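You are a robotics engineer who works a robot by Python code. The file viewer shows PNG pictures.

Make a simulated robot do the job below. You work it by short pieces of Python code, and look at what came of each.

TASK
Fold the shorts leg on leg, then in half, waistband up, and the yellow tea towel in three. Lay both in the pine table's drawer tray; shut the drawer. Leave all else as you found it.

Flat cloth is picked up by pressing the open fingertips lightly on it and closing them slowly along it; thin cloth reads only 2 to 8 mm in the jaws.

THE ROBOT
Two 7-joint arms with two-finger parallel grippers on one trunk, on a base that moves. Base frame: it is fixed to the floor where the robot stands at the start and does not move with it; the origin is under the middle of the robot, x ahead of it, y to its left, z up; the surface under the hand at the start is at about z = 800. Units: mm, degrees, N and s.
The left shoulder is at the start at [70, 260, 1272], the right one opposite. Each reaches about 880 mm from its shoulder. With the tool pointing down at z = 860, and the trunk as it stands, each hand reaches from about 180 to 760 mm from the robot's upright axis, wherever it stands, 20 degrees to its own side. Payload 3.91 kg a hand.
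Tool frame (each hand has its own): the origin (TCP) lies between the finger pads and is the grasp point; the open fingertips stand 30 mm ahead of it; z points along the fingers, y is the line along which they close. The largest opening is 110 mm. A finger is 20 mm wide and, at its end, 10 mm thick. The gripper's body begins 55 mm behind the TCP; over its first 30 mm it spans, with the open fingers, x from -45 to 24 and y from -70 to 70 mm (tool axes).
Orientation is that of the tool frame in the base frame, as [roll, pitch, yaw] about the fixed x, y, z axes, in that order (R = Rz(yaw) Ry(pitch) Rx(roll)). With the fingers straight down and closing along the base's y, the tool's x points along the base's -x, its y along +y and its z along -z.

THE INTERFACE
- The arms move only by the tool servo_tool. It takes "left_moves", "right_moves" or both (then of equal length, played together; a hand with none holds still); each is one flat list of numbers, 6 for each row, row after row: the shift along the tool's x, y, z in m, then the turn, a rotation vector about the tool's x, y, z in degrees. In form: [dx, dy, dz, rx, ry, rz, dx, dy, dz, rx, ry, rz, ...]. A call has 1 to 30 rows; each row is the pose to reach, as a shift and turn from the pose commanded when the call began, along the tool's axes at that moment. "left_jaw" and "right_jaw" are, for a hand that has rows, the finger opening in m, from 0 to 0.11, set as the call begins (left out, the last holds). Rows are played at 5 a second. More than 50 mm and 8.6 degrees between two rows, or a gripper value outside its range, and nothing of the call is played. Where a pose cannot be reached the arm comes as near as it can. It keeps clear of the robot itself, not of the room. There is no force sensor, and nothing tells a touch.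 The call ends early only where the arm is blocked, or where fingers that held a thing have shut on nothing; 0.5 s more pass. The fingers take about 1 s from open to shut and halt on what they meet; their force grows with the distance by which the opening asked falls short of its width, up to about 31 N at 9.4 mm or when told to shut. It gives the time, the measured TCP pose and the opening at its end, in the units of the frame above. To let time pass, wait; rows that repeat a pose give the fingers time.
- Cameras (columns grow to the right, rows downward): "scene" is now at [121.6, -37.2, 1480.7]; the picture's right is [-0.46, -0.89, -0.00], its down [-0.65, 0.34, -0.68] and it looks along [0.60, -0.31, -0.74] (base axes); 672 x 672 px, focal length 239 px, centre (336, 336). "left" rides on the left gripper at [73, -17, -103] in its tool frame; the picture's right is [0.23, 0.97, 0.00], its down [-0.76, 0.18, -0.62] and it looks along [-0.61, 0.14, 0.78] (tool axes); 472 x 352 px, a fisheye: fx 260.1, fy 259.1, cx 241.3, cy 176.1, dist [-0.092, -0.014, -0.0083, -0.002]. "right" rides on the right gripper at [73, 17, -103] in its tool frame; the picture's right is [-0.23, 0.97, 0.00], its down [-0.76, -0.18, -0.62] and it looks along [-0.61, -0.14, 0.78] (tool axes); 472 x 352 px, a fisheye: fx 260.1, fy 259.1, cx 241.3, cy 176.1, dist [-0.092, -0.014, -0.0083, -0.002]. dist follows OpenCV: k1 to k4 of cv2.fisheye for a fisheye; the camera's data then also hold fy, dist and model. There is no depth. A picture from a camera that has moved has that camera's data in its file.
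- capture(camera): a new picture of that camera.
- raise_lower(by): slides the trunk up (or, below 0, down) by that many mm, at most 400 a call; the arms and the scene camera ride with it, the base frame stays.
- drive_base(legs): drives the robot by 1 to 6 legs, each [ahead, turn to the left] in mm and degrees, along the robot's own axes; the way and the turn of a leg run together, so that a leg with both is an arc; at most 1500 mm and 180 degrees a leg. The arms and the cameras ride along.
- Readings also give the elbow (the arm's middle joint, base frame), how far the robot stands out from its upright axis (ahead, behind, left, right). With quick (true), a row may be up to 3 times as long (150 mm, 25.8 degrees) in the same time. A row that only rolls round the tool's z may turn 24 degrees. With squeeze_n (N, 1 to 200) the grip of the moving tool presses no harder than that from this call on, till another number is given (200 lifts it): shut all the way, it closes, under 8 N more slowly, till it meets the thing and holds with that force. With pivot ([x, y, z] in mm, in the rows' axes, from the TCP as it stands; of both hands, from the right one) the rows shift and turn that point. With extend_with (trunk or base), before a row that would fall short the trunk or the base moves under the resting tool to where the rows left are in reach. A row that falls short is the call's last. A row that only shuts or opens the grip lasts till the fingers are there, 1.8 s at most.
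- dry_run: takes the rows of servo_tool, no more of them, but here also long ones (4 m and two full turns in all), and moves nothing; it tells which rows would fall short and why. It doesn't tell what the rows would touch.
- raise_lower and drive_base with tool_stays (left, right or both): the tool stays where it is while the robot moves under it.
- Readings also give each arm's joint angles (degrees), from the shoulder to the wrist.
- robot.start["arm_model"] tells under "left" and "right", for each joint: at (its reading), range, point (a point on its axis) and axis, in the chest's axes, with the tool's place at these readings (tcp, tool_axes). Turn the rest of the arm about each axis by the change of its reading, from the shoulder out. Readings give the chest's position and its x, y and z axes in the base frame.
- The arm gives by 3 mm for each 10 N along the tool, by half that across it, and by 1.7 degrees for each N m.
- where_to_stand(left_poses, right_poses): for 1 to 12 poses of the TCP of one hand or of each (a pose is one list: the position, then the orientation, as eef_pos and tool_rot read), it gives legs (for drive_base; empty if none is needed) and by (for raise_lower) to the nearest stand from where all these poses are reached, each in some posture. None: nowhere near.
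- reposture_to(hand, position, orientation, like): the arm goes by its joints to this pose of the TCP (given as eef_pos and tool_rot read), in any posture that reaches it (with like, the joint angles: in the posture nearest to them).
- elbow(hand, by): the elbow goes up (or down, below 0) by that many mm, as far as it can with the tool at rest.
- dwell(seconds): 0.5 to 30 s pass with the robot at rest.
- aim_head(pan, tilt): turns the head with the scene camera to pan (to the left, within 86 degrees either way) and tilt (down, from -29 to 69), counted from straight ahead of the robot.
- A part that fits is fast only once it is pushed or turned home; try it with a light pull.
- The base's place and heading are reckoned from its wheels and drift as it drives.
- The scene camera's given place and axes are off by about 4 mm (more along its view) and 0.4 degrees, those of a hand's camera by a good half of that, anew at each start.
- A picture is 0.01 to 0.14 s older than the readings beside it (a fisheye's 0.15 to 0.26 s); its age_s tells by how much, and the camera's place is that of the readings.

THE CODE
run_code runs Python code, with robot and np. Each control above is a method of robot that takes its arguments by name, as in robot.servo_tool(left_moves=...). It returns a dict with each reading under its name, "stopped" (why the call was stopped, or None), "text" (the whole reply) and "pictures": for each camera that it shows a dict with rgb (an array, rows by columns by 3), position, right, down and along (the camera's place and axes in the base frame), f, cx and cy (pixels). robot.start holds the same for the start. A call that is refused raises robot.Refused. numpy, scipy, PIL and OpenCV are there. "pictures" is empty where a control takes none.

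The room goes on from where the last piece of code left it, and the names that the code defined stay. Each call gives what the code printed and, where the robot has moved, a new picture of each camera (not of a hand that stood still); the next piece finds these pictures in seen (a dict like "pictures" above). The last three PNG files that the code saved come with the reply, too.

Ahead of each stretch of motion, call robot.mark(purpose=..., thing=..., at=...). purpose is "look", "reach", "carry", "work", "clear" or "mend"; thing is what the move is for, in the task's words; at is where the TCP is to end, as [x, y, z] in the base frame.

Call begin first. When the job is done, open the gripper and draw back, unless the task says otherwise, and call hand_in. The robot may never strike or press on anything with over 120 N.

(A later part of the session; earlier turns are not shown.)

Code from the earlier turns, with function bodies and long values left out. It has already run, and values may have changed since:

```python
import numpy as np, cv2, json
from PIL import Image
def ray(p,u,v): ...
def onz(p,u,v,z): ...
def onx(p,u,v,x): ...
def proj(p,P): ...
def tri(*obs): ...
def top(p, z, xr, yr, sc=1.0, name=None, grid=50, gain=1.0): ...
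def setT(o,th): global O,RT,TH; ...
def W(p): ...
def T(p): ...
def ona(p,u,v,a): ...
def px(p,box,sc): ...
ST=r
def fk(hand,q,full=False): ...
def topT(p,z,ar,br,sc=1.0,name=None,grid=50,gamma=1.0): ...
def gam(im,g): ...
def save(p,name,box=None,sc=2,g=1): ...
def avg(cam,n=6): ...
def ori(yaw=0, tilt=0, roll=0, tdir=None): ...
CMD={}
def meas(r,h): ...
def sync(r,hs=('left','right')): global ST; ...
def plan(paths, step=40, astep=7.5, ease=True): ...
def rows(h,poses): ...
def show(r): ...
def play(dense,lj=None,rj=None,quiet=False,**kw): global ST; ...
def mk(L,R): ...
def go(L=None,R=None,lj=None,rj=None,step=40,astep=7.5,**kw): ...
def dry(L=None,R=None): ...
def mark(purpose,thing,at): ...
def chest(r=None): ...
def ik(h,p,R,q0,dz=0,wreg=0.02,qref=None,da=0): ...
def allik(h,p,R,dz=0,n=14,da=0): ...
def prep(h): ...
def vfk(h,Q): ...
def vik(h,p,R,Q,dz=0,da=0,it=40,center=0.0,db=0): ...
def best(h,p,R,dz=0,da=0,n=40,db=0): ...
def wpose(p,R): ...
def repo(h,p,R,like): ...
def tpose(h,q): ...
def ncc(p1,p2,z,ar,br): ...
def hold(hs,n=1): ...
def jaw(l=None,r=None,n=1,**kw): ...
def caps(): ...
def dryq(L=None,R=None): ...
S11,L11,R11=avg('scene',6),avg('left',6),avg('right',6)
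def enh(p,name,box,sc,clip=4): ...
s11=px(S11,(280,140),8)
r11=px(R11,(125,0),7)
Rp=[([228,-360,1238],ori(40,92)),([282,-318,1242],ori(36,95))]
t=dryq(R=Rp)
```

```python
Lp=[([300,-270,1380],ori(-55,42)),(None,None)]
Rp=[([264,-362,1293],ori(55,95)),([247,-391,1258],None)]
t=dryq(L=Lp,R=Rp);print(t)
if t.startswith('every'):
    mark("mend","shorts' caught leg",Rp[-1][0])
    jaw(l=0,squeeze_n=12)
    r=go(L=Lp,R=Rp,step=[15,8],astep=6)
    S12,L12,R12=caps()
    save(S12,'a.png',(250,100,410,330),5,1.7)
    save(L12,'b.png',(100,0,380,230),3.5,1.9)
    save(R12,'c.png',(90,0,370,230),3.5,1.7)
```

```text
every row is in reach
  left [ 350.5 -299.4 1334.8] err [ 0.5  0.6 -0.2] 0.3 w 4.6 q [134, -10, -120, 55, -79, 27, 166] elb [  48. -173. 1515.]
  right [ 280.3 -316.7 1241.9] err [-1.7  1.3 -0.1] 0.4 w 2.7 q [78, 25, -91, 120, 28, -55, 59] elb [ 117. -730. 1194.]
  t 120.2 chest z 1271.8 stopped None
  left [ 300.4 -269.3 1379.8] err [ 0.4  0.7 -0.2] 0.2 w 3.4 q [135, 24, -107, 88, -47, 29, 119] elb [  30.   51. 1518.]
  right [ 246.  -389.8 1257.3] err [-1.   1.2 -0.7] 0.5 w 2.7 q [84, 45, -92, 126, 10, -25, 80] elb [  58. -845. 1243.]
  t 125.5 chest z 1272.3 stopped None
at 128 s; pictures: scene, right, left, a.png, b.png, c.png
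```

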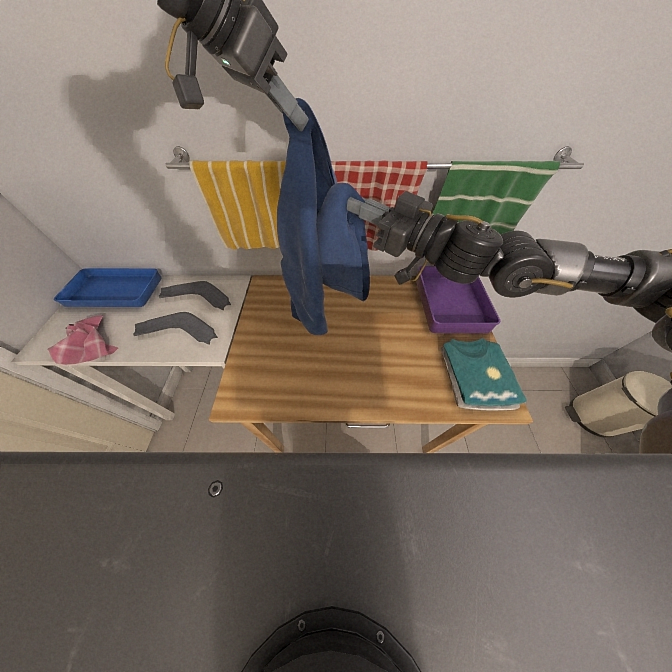

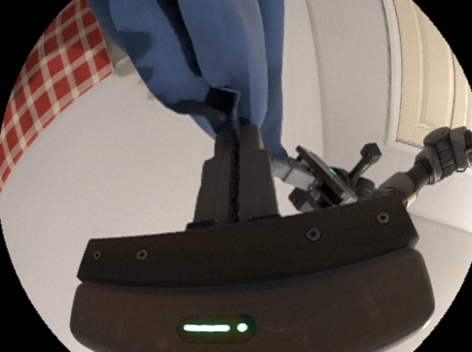

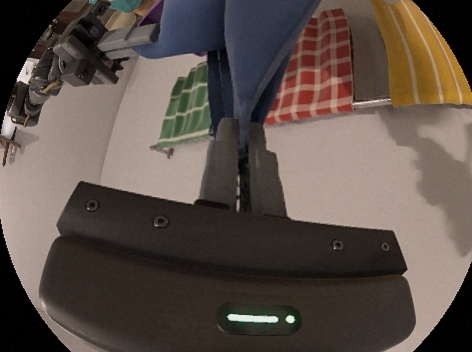

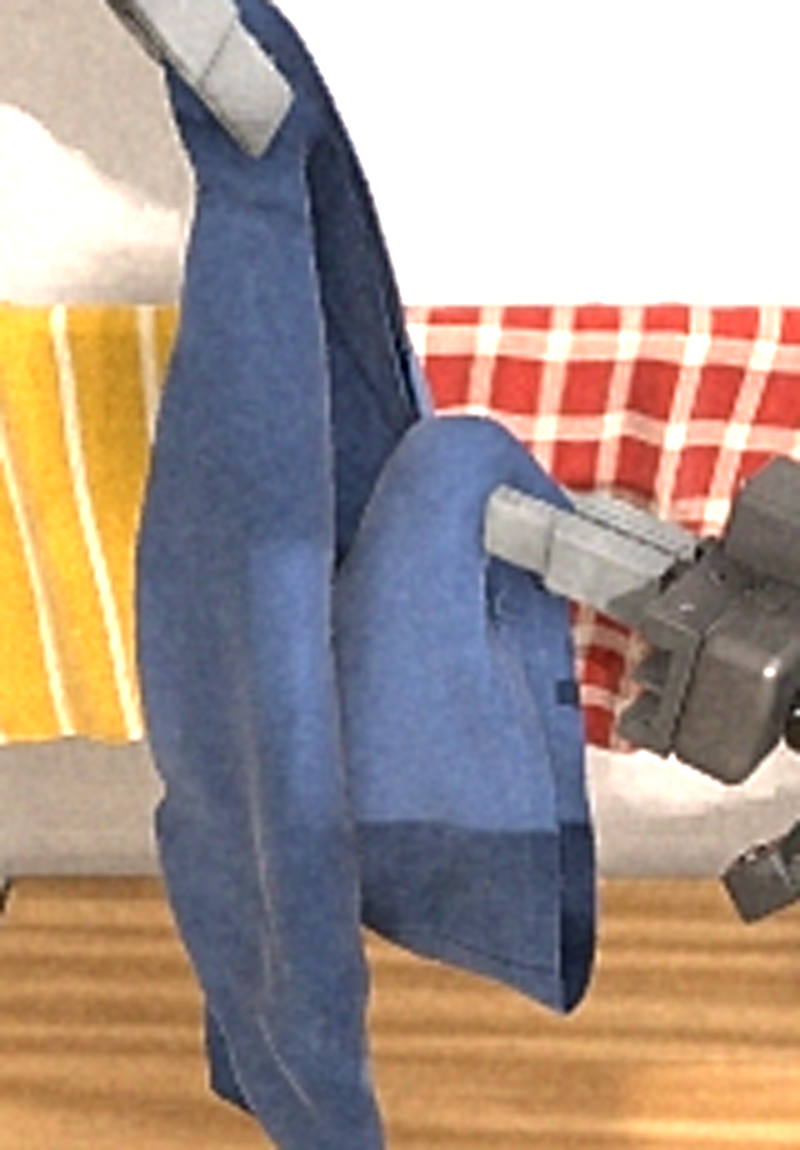

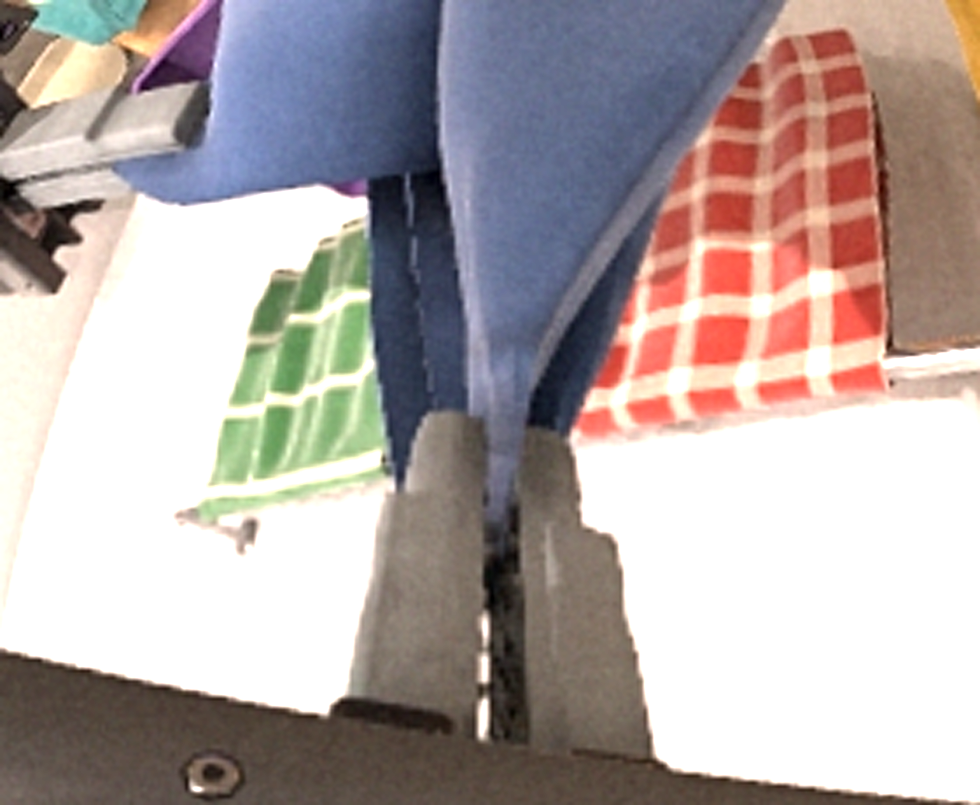

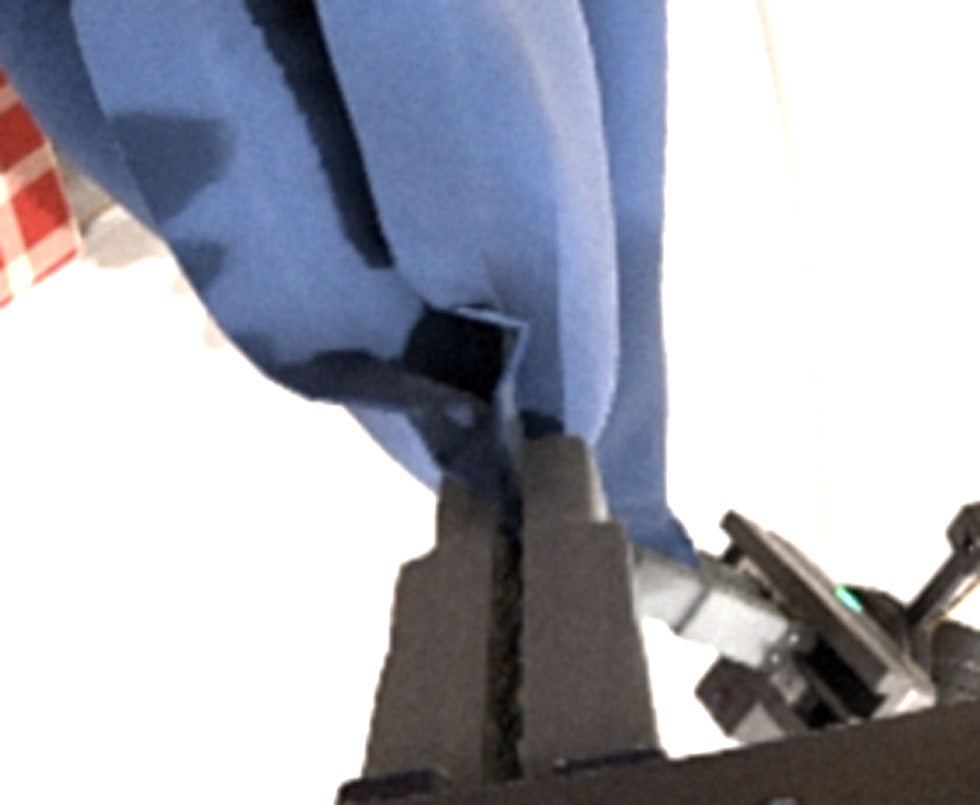

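```python
jaw(l=0,squeeze_n=200)
Lp=[([270,-260,1395],ori(-62,44))]
Rp=[([205,-400,1120],ori(62,72))]
Lp2=[([240,-255,1400],ori(-70,45))];Rp2=[([185,-500,1130],ori(70,62))]
t=dryq(L=Lp+Lp2,R=Rp+Rp2);print(t)
if t.startswith('every'):
    mark("clear","shorts' leg",Rp2[-1][0])
    r=go(L=Lp,R=Rp,step=30,quiet=True)
    jaw(r=60,quiet=True)
    r=go(L=Lp2,R=Rp2,step=25)
    robot.dwell(seconds=1.5)
    S13,L13,R13=caps()
    save(S13,'a.png',(250,90,410,370),4.2,1.7)
    save(R13,'c.png',(90,0,370,230),4,1.7)
```

```text
left [ 299.8 -269.4 1380.2] err [-0.2  0.6  0.2] 0.2 w 3.0 q [135, 24, -107, 88, -47, 29, 119] elb [  30.   50. 1519.]
  right [ 245.9 -389.7 1257.5] err [-1.1  1.3 -0.5] 0.5 w 2.7 q [84, 45, -92, 126, 10, -25, 80] elb [  58. -845. 1243.]
  t 130.3 chest z 1272.3 stopped None
every row is in reach
  left [ 240.6 -254.3 1399.9] err [ 0.6  0.7 -0.1] 0.2 w 3.0 q [136, 32, -103, 96, -45, 37, 112] elb [   8.   99. 1508.]
  right [ 184.5 -499.4 1130.3] err [-0.5  0.6  0.3] 0.4 w 60.0 q [97, 61, -104, 128, -20, 3, 86] elb [ -23. -916. 1290.]
  t 136.0 chest z 1270.2 stopped None
at 140 s; pictures: scene, right, left, a.png, c.png
```

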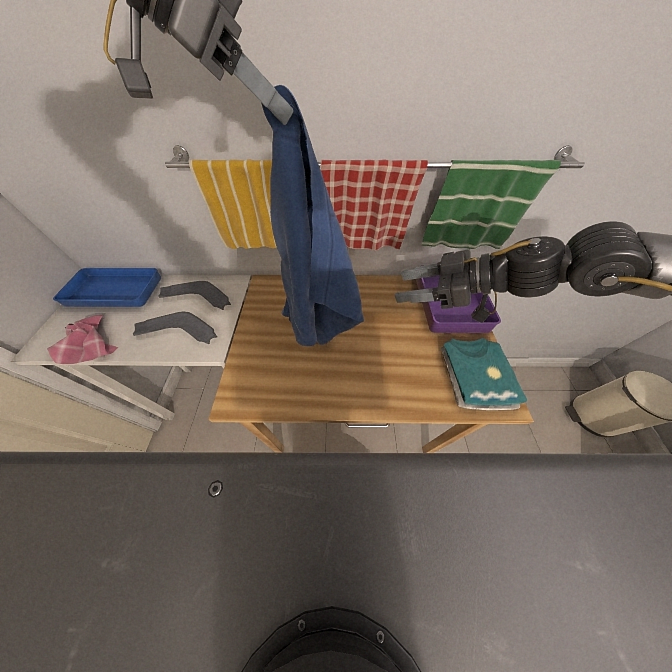

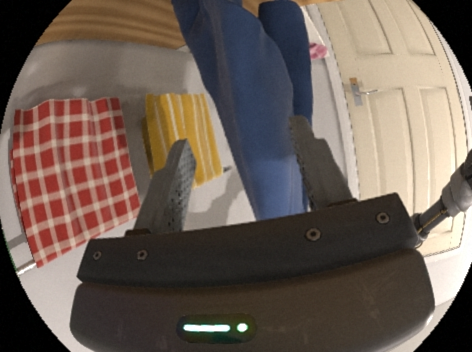

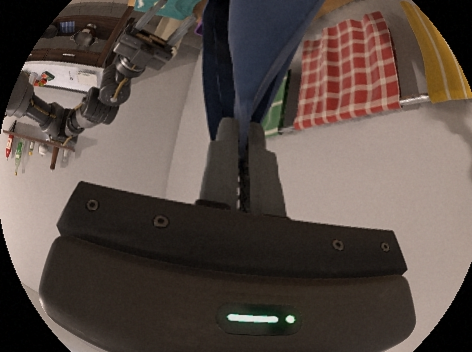

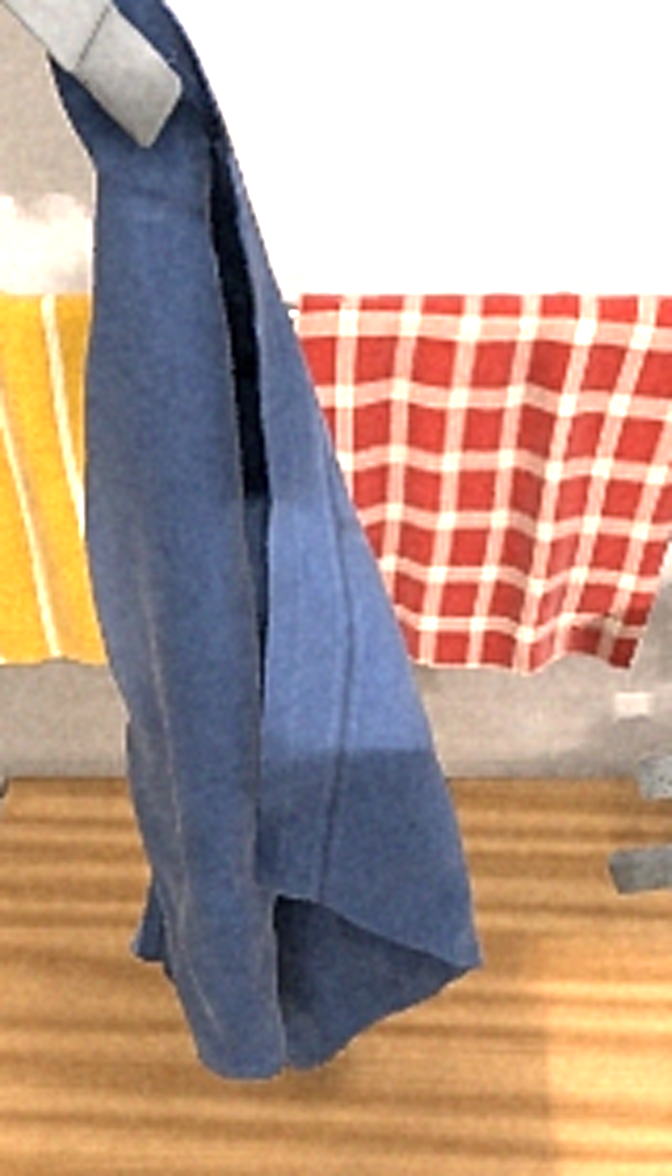

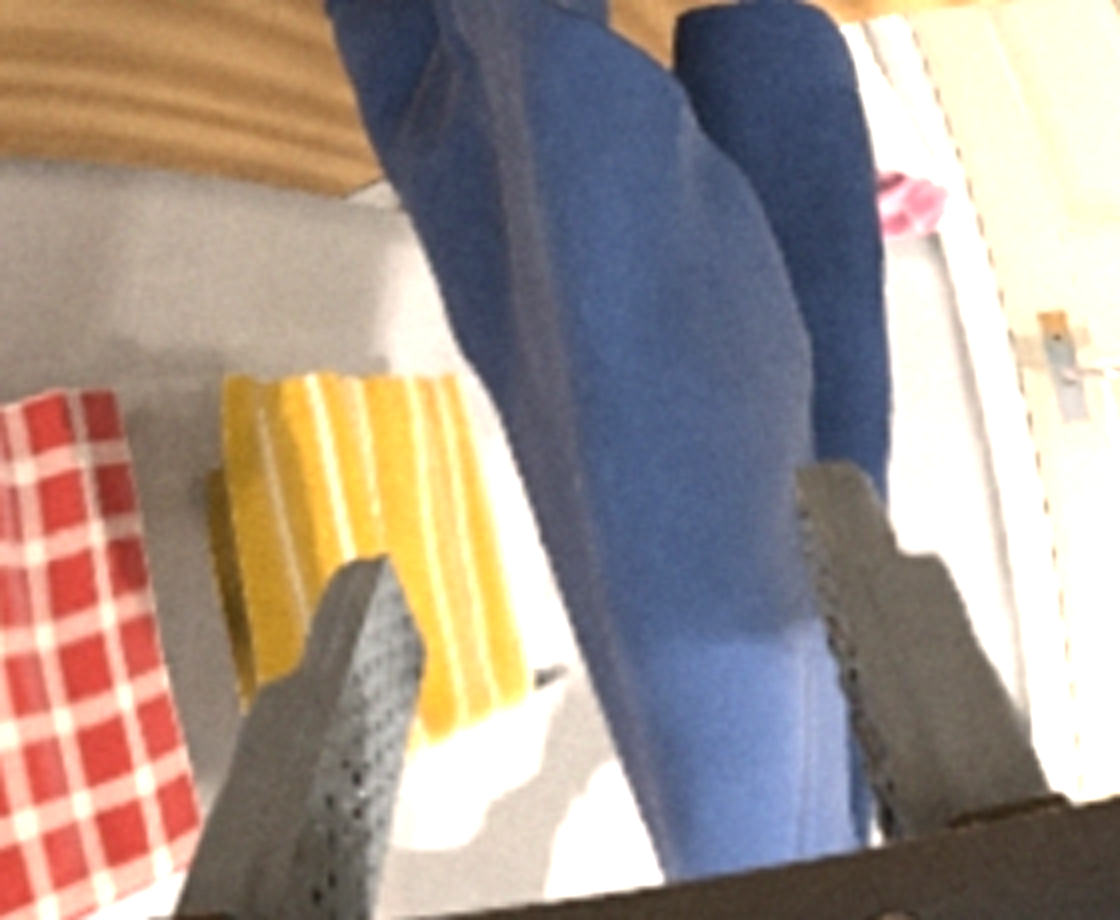

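```python
s13=px(S13,(250,90),4.2);r13=px(R13,(90,0),4)
for n,o in [('B',(s13(258,885),r13(810,370))),('B2',(s13(258,885),r13(800,320))),('band end',(s13(320,903),r13(745,180))),('side',(s13(480,965),r13(480,-20))),('hem',(s13(240,1075),r13(760,5)))]:
    X,e=tri(*o);print(n,T(X).round(),e)
for z in(1400,1380,1360):
    Lp=[([300,-280,z],ori(-30,40)),([340,-300,z],ori(15,30))]
    Rp=[([170,-480,1090],ori(55,75)),([165,-440,1060],ori(45,85))]
    print(dryq(L=Lp,R=Rp))
```

```text
B [ 202. -284. 1074.] [2.4, 2.4]
B2 [ 207. -282. 1060.] [3.7, 3.7]
band end [ 212. -316. 1025.] [13.9, 13.9]
side [ 227. -415.  970.] [0.9, 0.9]
hem [ 186. -258.  916.] [5.6, 5.6]
every row is in reach
every row is in reach
every row is in reach
at 140 s; pictures: scene
```

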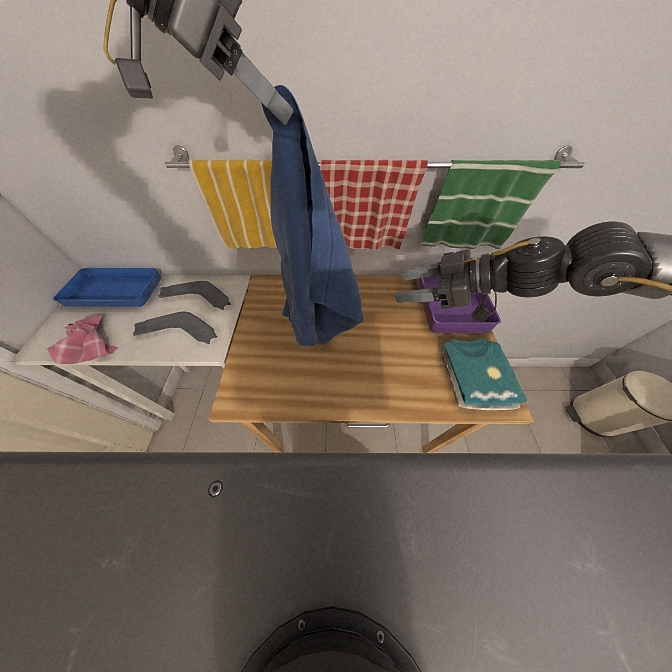

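```python
done=False
for p,yaw,tilt in(([310,-290,1400],28,30),([310,-290,1400],22,28),([310,-290,1400],15,28),([320,-290,1400],15,28),([330,-300,1400],15,30)):
    Lp=[([280,-275,1400],ori(-28,38)),(p,ori(yaw,tilt))]
    Rp=[([180,-480,1100],ori(55,72)),([200,-420,1075],ori(40,82))]
    t=dryq(L=Lp,R=Rp);print(p,yaw,t)
    if t.startswith('every'): done=True;break
if done:
    mark("reach","shorts' other waist corner",Rp[-1][0])
    r=go(L=Lp,R=Rp,step=18,astep=5)
    robot.dwell(seconds=2)
    S14,L14,R14=caps()
    save(S14,'a.png',(260,150,400,350),5.5,1.7)
    save(R14,'c.png',(90,0,370,230),4,1.9)
```

```text
[310, -290, 1400] 28 every row is in reach
  left [ 308.8 -289.1 1399.6] err [-1.2  0.9 -0.4] 2.7 w 3.0 q [144, -15, -131, 54, -80, 43, 172] elb [  -3. -202. 1551.]
  right [ 199.5 -419.3 1075. ] err [-0.5  0.7  0. ] 0.3 w 60.0 q [58, 44, -98, 133, 33, -42, 46] elb [  17. -839. 1112.]
  t 144.6 chest z 1272.2 stopped None
at 147 s; pictures: scene, right, left, a.png, c.png
```

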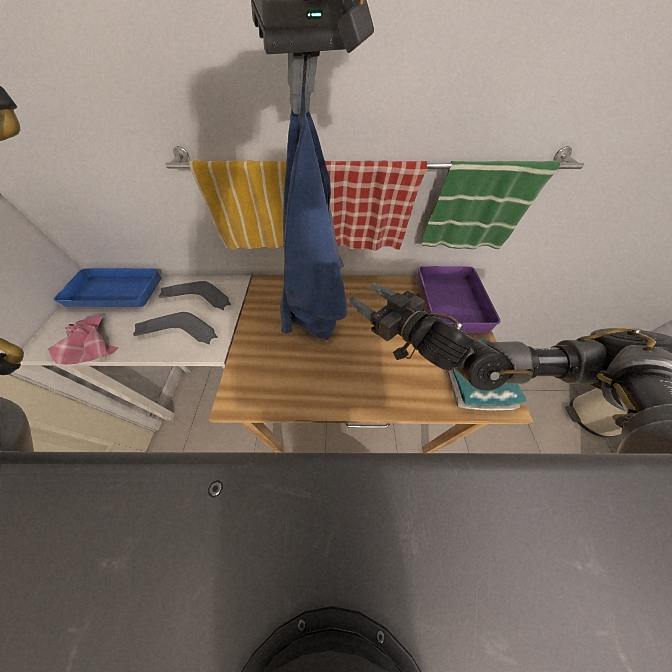

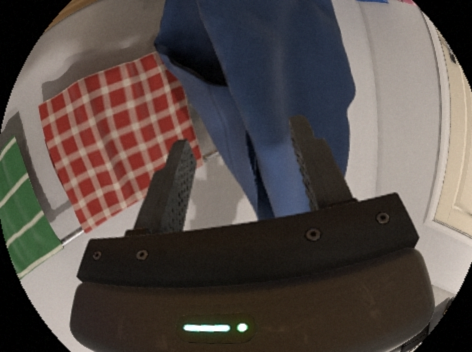

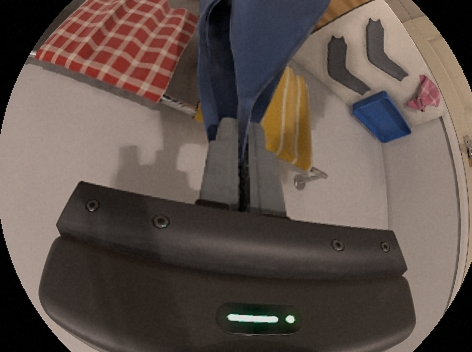

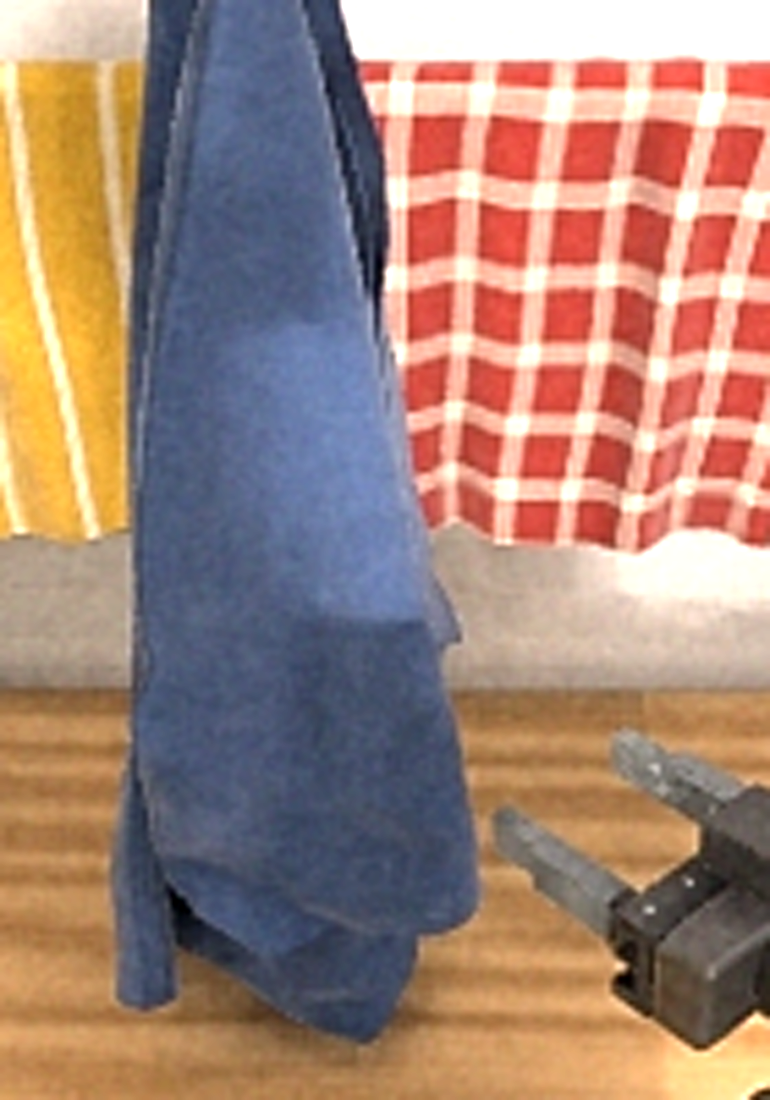

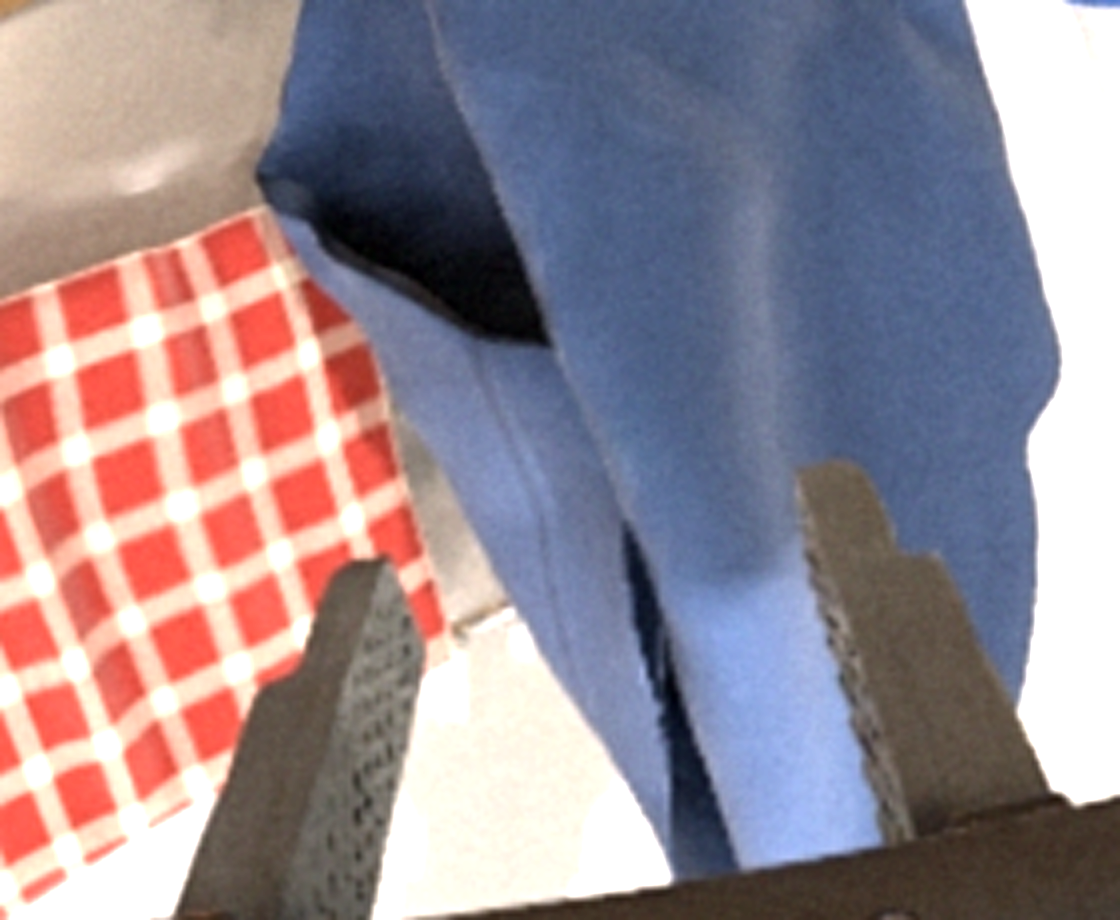

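```python
Rp=[([245,-455,1070],ori(60,85)),([310,-455,1062],ori(80,88))]
t=dryq(R=Rp);print(t)
if t.startswith('every'):
    mark("reach","shorts' other waist corner",Rp[-1][0])
    r=go(R=Rp,step=25,astep=6,rj=44)
    S15,L15,R15=avg('scene',3),avg('left',3),avg('right',3)
    save(S15,'a.png',(260,150,400,350),5,1.7)
    save(L15,'b.png',(150,0,350,150),4,2.2)
    save(R15,'c.png',(90,0,370,230),4,2.2)
```

```text
every row is in reach
  left [ 308.2 -289.6 1399.9] err [-1.8  0.4 -0.1] 2.6 w 3.0 q [144, -15, -131, 54, -80, 43, 171] elb [  -3. -202. 1551.]
  right [ 308.7 -454.6 1062.8] err [-1.3  0.4  0.8] 0.4 w 44.1 q [73, 42, -100, 86, 12, 36, 74] elb [  56. -831. 1178.]
  t 149.5 chest z 1271.9 stopped None
at 151 s; pictures: scene, right, a.png, b.png, c.png
```

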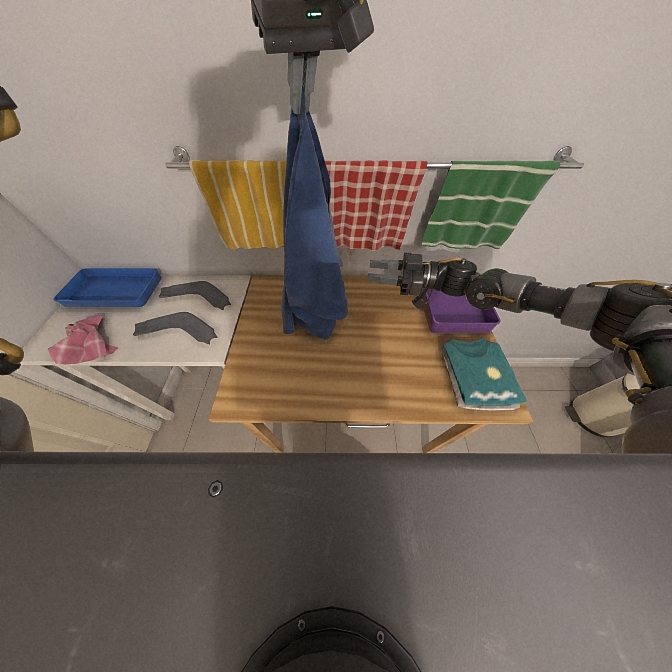

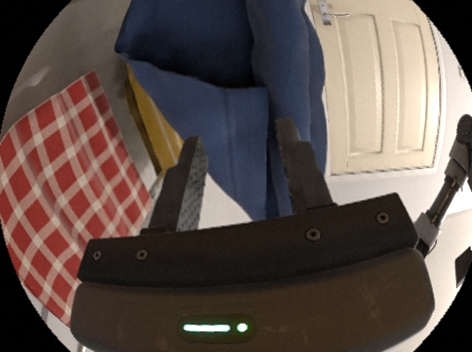

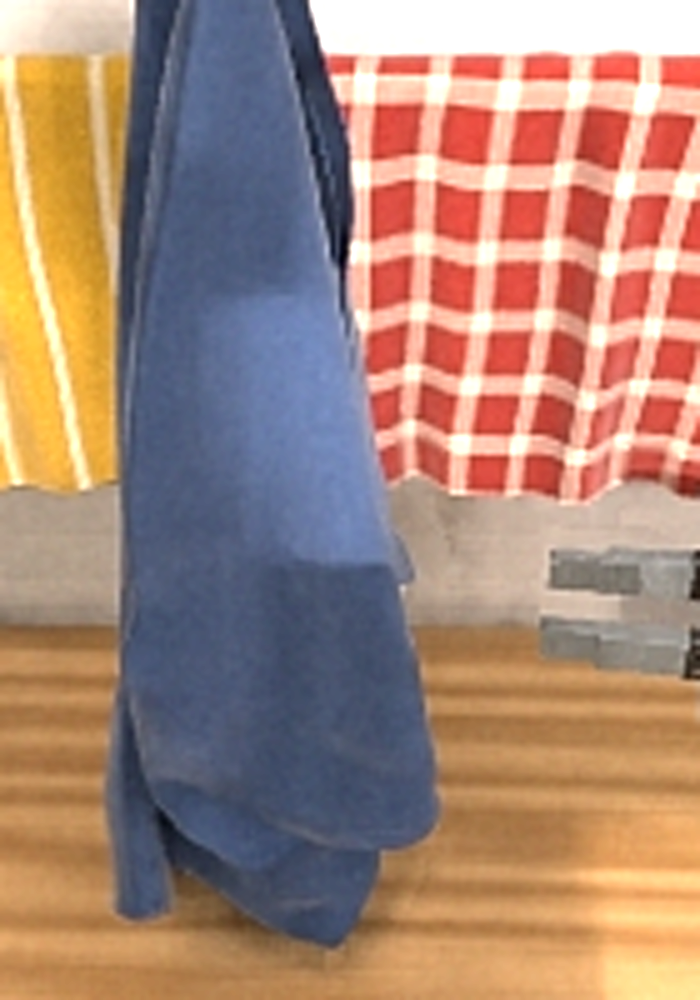

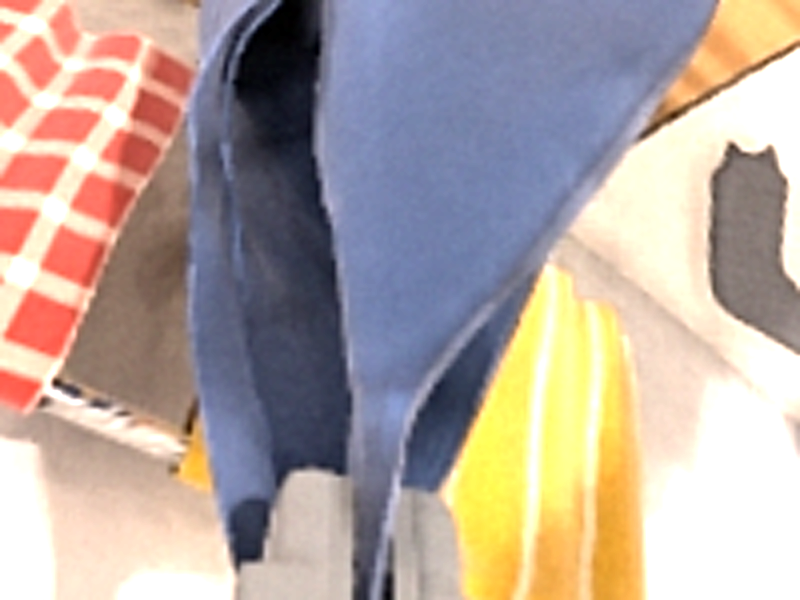

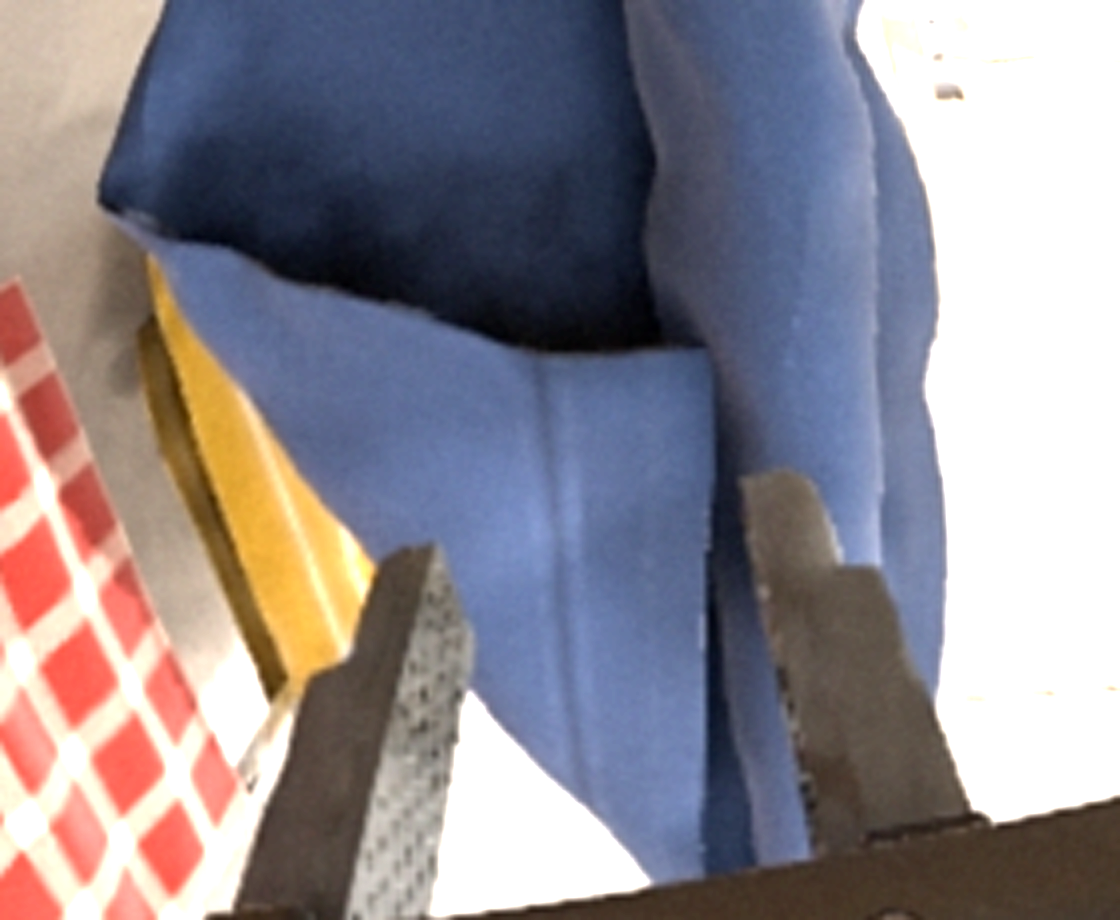

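```python
r14=px(R14,(90,0),4);r15=px(R15,(90,0),4);l15=px(L15,(150,0),4)
for n,o in [('band end',(r14(475,340),r15(540,355))),('side',(r14(258,180),r15(100,203)))]:
    X,e=tri(*o);print(n,T(X).round(),e)
for q in [(707,348),(705,560),(700,800)]:
    o,d=ray(*r15(*q));print(q)
    for t in (200,215,230,245,260): print('   ',T(o+d*t).round().tolist(),((proj(R14,o+d*t)-[90,0])*4).round().tolist(),((proj(L15,o+d*t)-[150,0])*4).round().tolist(),((proj(S15,o+d*t)-[260,150])*5).round().tolist())
```

```text
band end [ 344. -345. 1055.] [0.5, 0.5]
side [ 434. -358.  984.] [1.3, 1.3]
(707, 348)
    [305.0, -366.0, 1052.0] [480.0, 349.0] [318.0, -227.0] [429.0, 634.0]
    [307.0, -352.0, 1056.0] [531.0, 349.0] [343.0, -212.0] [401.0, 624.0]
    [309.0, -338.0, 1061.0] [578.0, 349.0] [368.0, -195.0] [374.0, 615.0]
    [311.0, -323.0, 1065.0] [621.0, 349.0] [394.0, -177.0] [346.0, 606.0]
    [313.0, -309.0, 1069.0] [661.0, 350.0] [421.0, -157.0] [318.0, 596.0]
(705, 560)
    [311.0, -383.0, 1089.0] [448.0, 525.0] [251.0, -222.0] [465.0, 567.0]
    [313.0, -370.0, 1096.0] [496.0, 530.0] [273.0, -207.0] [440.0, 552.0]
    [316.0, -357.0, 1104.0] [540.0, 534.0] [295.0, -189.0] [414.0, 536.0]
    [318.0, -344.0, 1111.0] [581.0, 539.0] [318.0, -169.0] [387.0, 520.0]
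    [321.0, -331.0, 1118.0] [619.0, 543.0] [342.0, -147.0] [360.0, 504.0]
(700, 800)
    [315.0, -411.0, 1126.0] [387.0, 711.0] [150.0, -221.0] [528.0, 497.0]
    [318.0, -400.0, 1136.0] [431.0, 721.0] [162.0, -206.0] [507.0, 474.0]
    [321.0, -389.0, 1146.0] [472.0, 730.0] [175.0, -189.0] [484.0, 451.0]
    [324.0, -378.0, 1156.0] [510.0, 739.0] [190.0, -170.0] [462.0, 428.0]
    [327.0, -367.0, 1166.0] [546.0, 746.0] [205.0, -147.0] [439.0, 404.0]
at 151 s; pictures: none, as the robot has not moved
```

```python
Rg=ori(90,126,-90);g=np.array([329,-355,1068.])
print(Rg.round(2))
Rp=[(g-Rg[:,2]*62,Rg),(g,None)]
t=dryq(R=Rp);print(t)
if t.startswith('every'):
    mark("reach","shorts' other waist corner",g)
    r=go(R=Rp,step=[25,16],astep=8,rj=56)
    S16,L16,R16=caps()
    save(S16,'a.png',(280,220,400,340),7,1.7)
    save(R16,'c.png',(120,20,370,230),4.4,2.2)
```

```text
[[ 1.   -0.    0.  ]
 [ 0.    0.59  0.81]
 [-0.   -0.81  0.59]]
every row is in reach
  left [ 308.8 -288.7 1399.5] err [-1.2  1.3 -0.5] 2.7 w 3.0 q [144, -15, -131, 53, -80, 43, 171] elb [  -3. -202. 1551.]
  right [ 327.7 -353.6 1068.1] err [-1.3  1.4  0.1] 0.4 w 56.2 q [51, 3, -73, 33, 57, 76, 19] elb [  71. -593. 1040.]
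  t 155.0 chest z 1271.7 stopped None
at 156 s; pictures: scene, right, a.png, c.png
```

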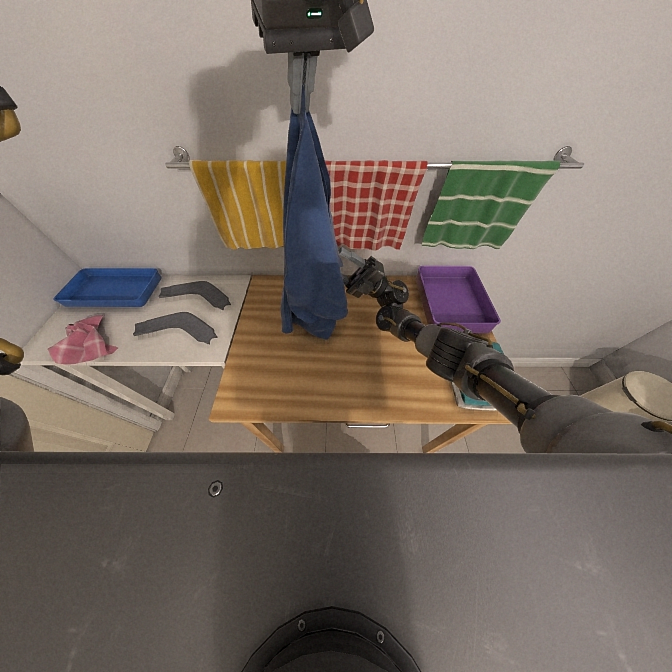

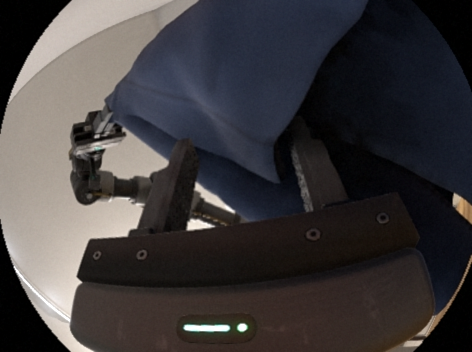

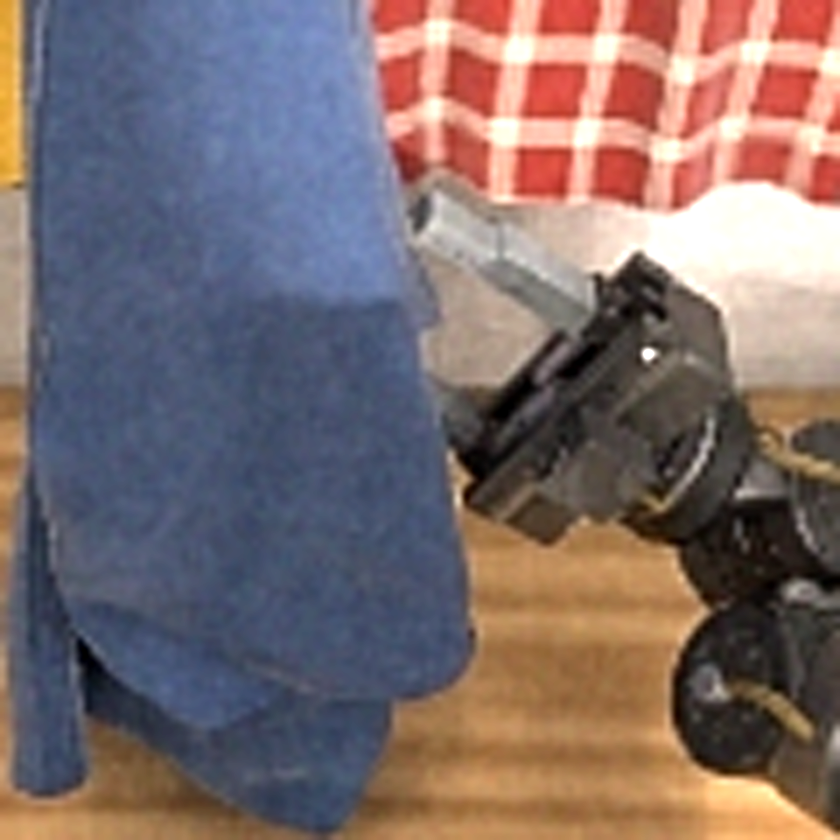

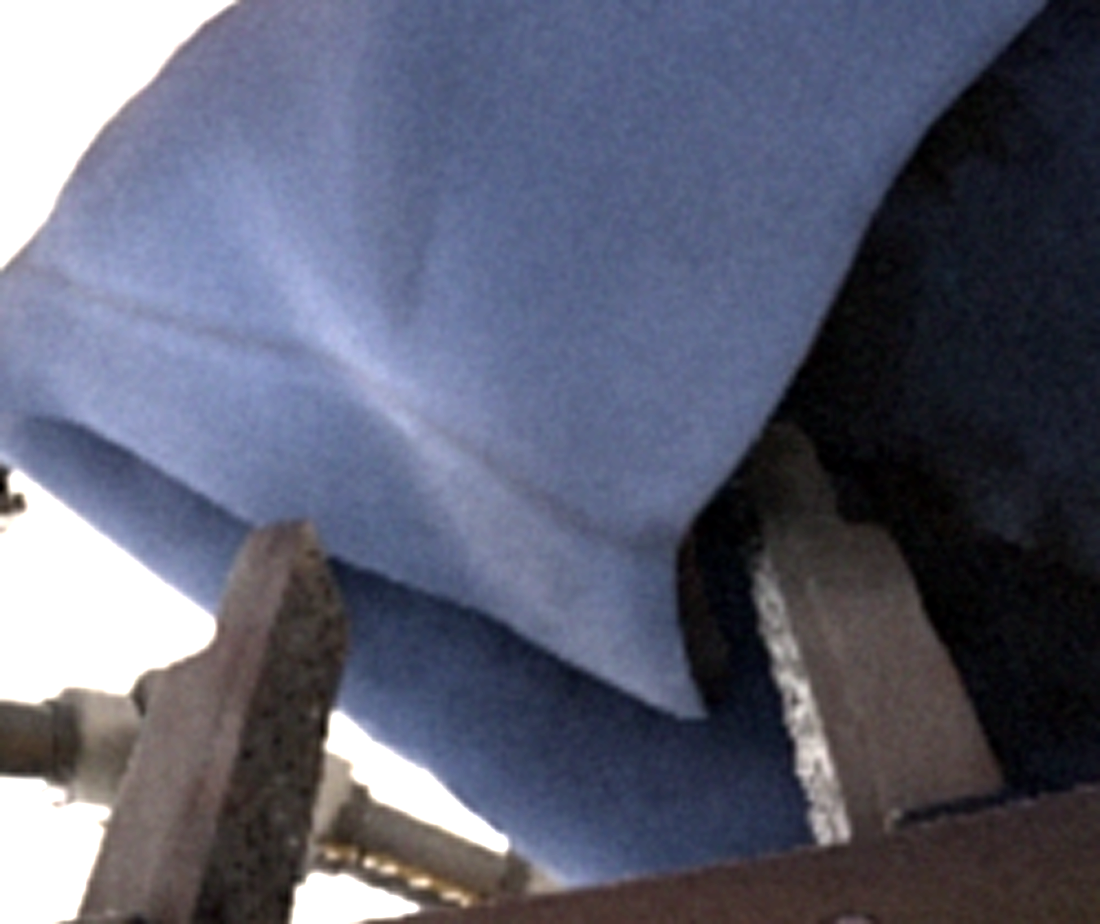

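```python
r16=px(R16,(120,20),4.4);p,R_=meas(ST,'right')
for n,o in [('corner',(r16(705,715),r15(707,348))),('band end',(r16(690,535),r15(540,355)))]:
    X,e=tri(*o);print(n,T(X).round(),e,(R_.T@(T(X)-p)).round())
p,R_=CMD['right']
r=go(R=[(p+R_[:,2]*8,None)],quiet=True)
r=jaw(r=0)
S16,L16,R16=caps()
save(R16,'c.png',(120,20,370,230),4.4,2.2)
```

```text
corner [ 309. -338. 1059.] [1.0, 1.0] [-19.  16.   7.]
band end [ 343. -347. 1052.] [1.8, 1.8] [15. 17. -4.]
  left [ 308.8 -289.2 1399.5] err [-1.2  0.8 -0.5] 2.6 w 3.0 q [144, -15, -131, 53, -80, 43, 171] elb [  -3. -202. 1551.]
  right [ 327.8 -347.9 1072.9] err [-1.2  0.7  0.2] 0.4 w 3.4 q [52, 3, -75, 34, 58, 74, 20] elb [  72. -592. 1042.]
  t 157.7 chest z 1271.7 stopped None
at 159 s; pictures: scene, right, c.png
```

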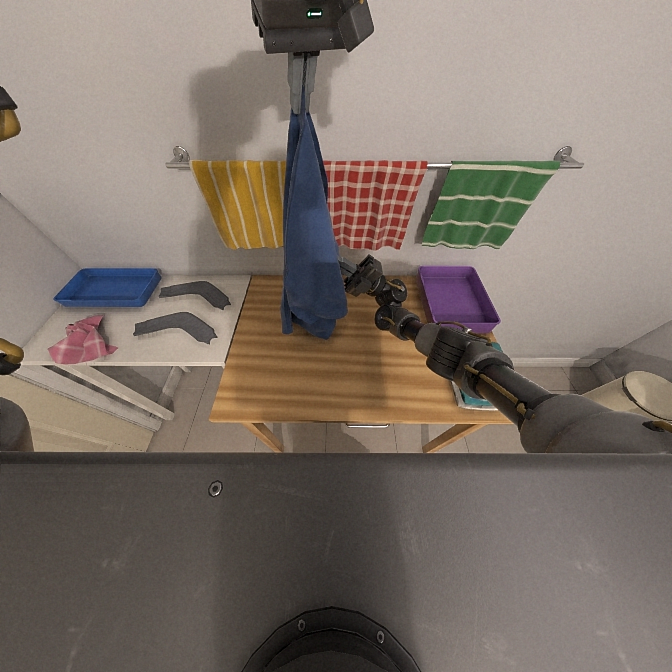

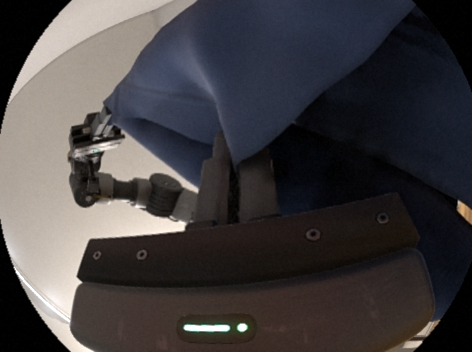

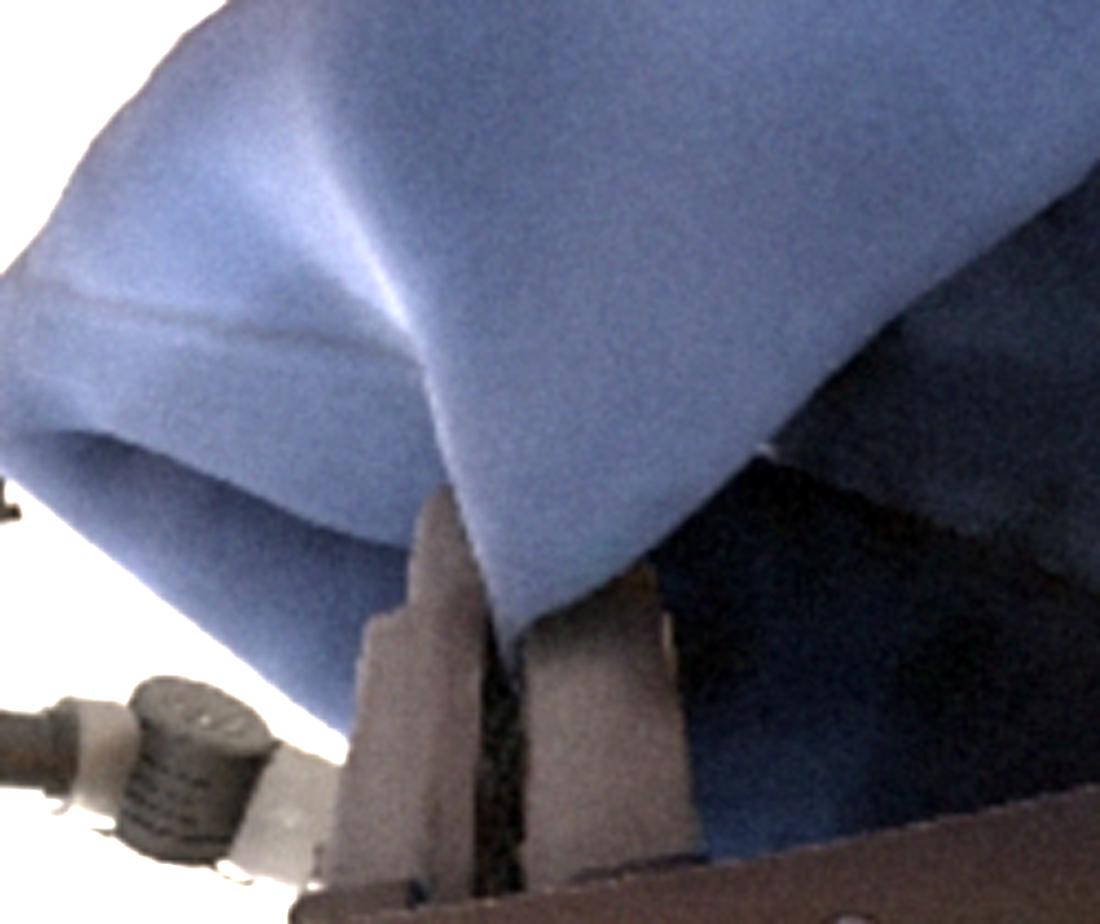

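```python
Lp=[([275,-235,1375],ori(-32,40)),([230,-185,1330],ori(-85,50))]
Rp=[([285,-440,1150],ori(90,105,-45)),([230,-505,1325],ori(88,72))]
t=dryq(L=Lp,R=Rp);print(t)
if t.startswith('every'):
    mark("work","shorts",Rp[-1][0])
    r=go(L=Lp,R=Rp,step=22,astep=5)
    robot.dwell(seconds=1.5)
    S17,L17,R17=caps()
    save(S17,'a.png',(210,130,470,370),4.2,1.7)
```

```text
every row is in reach
  left [ 234.  -179.4 1329.4] err [ 4.   5.6 -0.6] 2.8 w 3.0 q [131, 44, -113, 99, -32, 47, 91] elb [  -2.  164. 1456.]
  right [ 228.6 -503.2 1325.2] err [-1.4  1.8  0.2] 0.5 w 3.0 q [126, 52, -122, 104, 1, 44, 100] elb [ -16. -881. 1409.]
  t 164.5 chest z 1272.7 stopped None
at 169 s; pictures: scene, right, left, a.png
```

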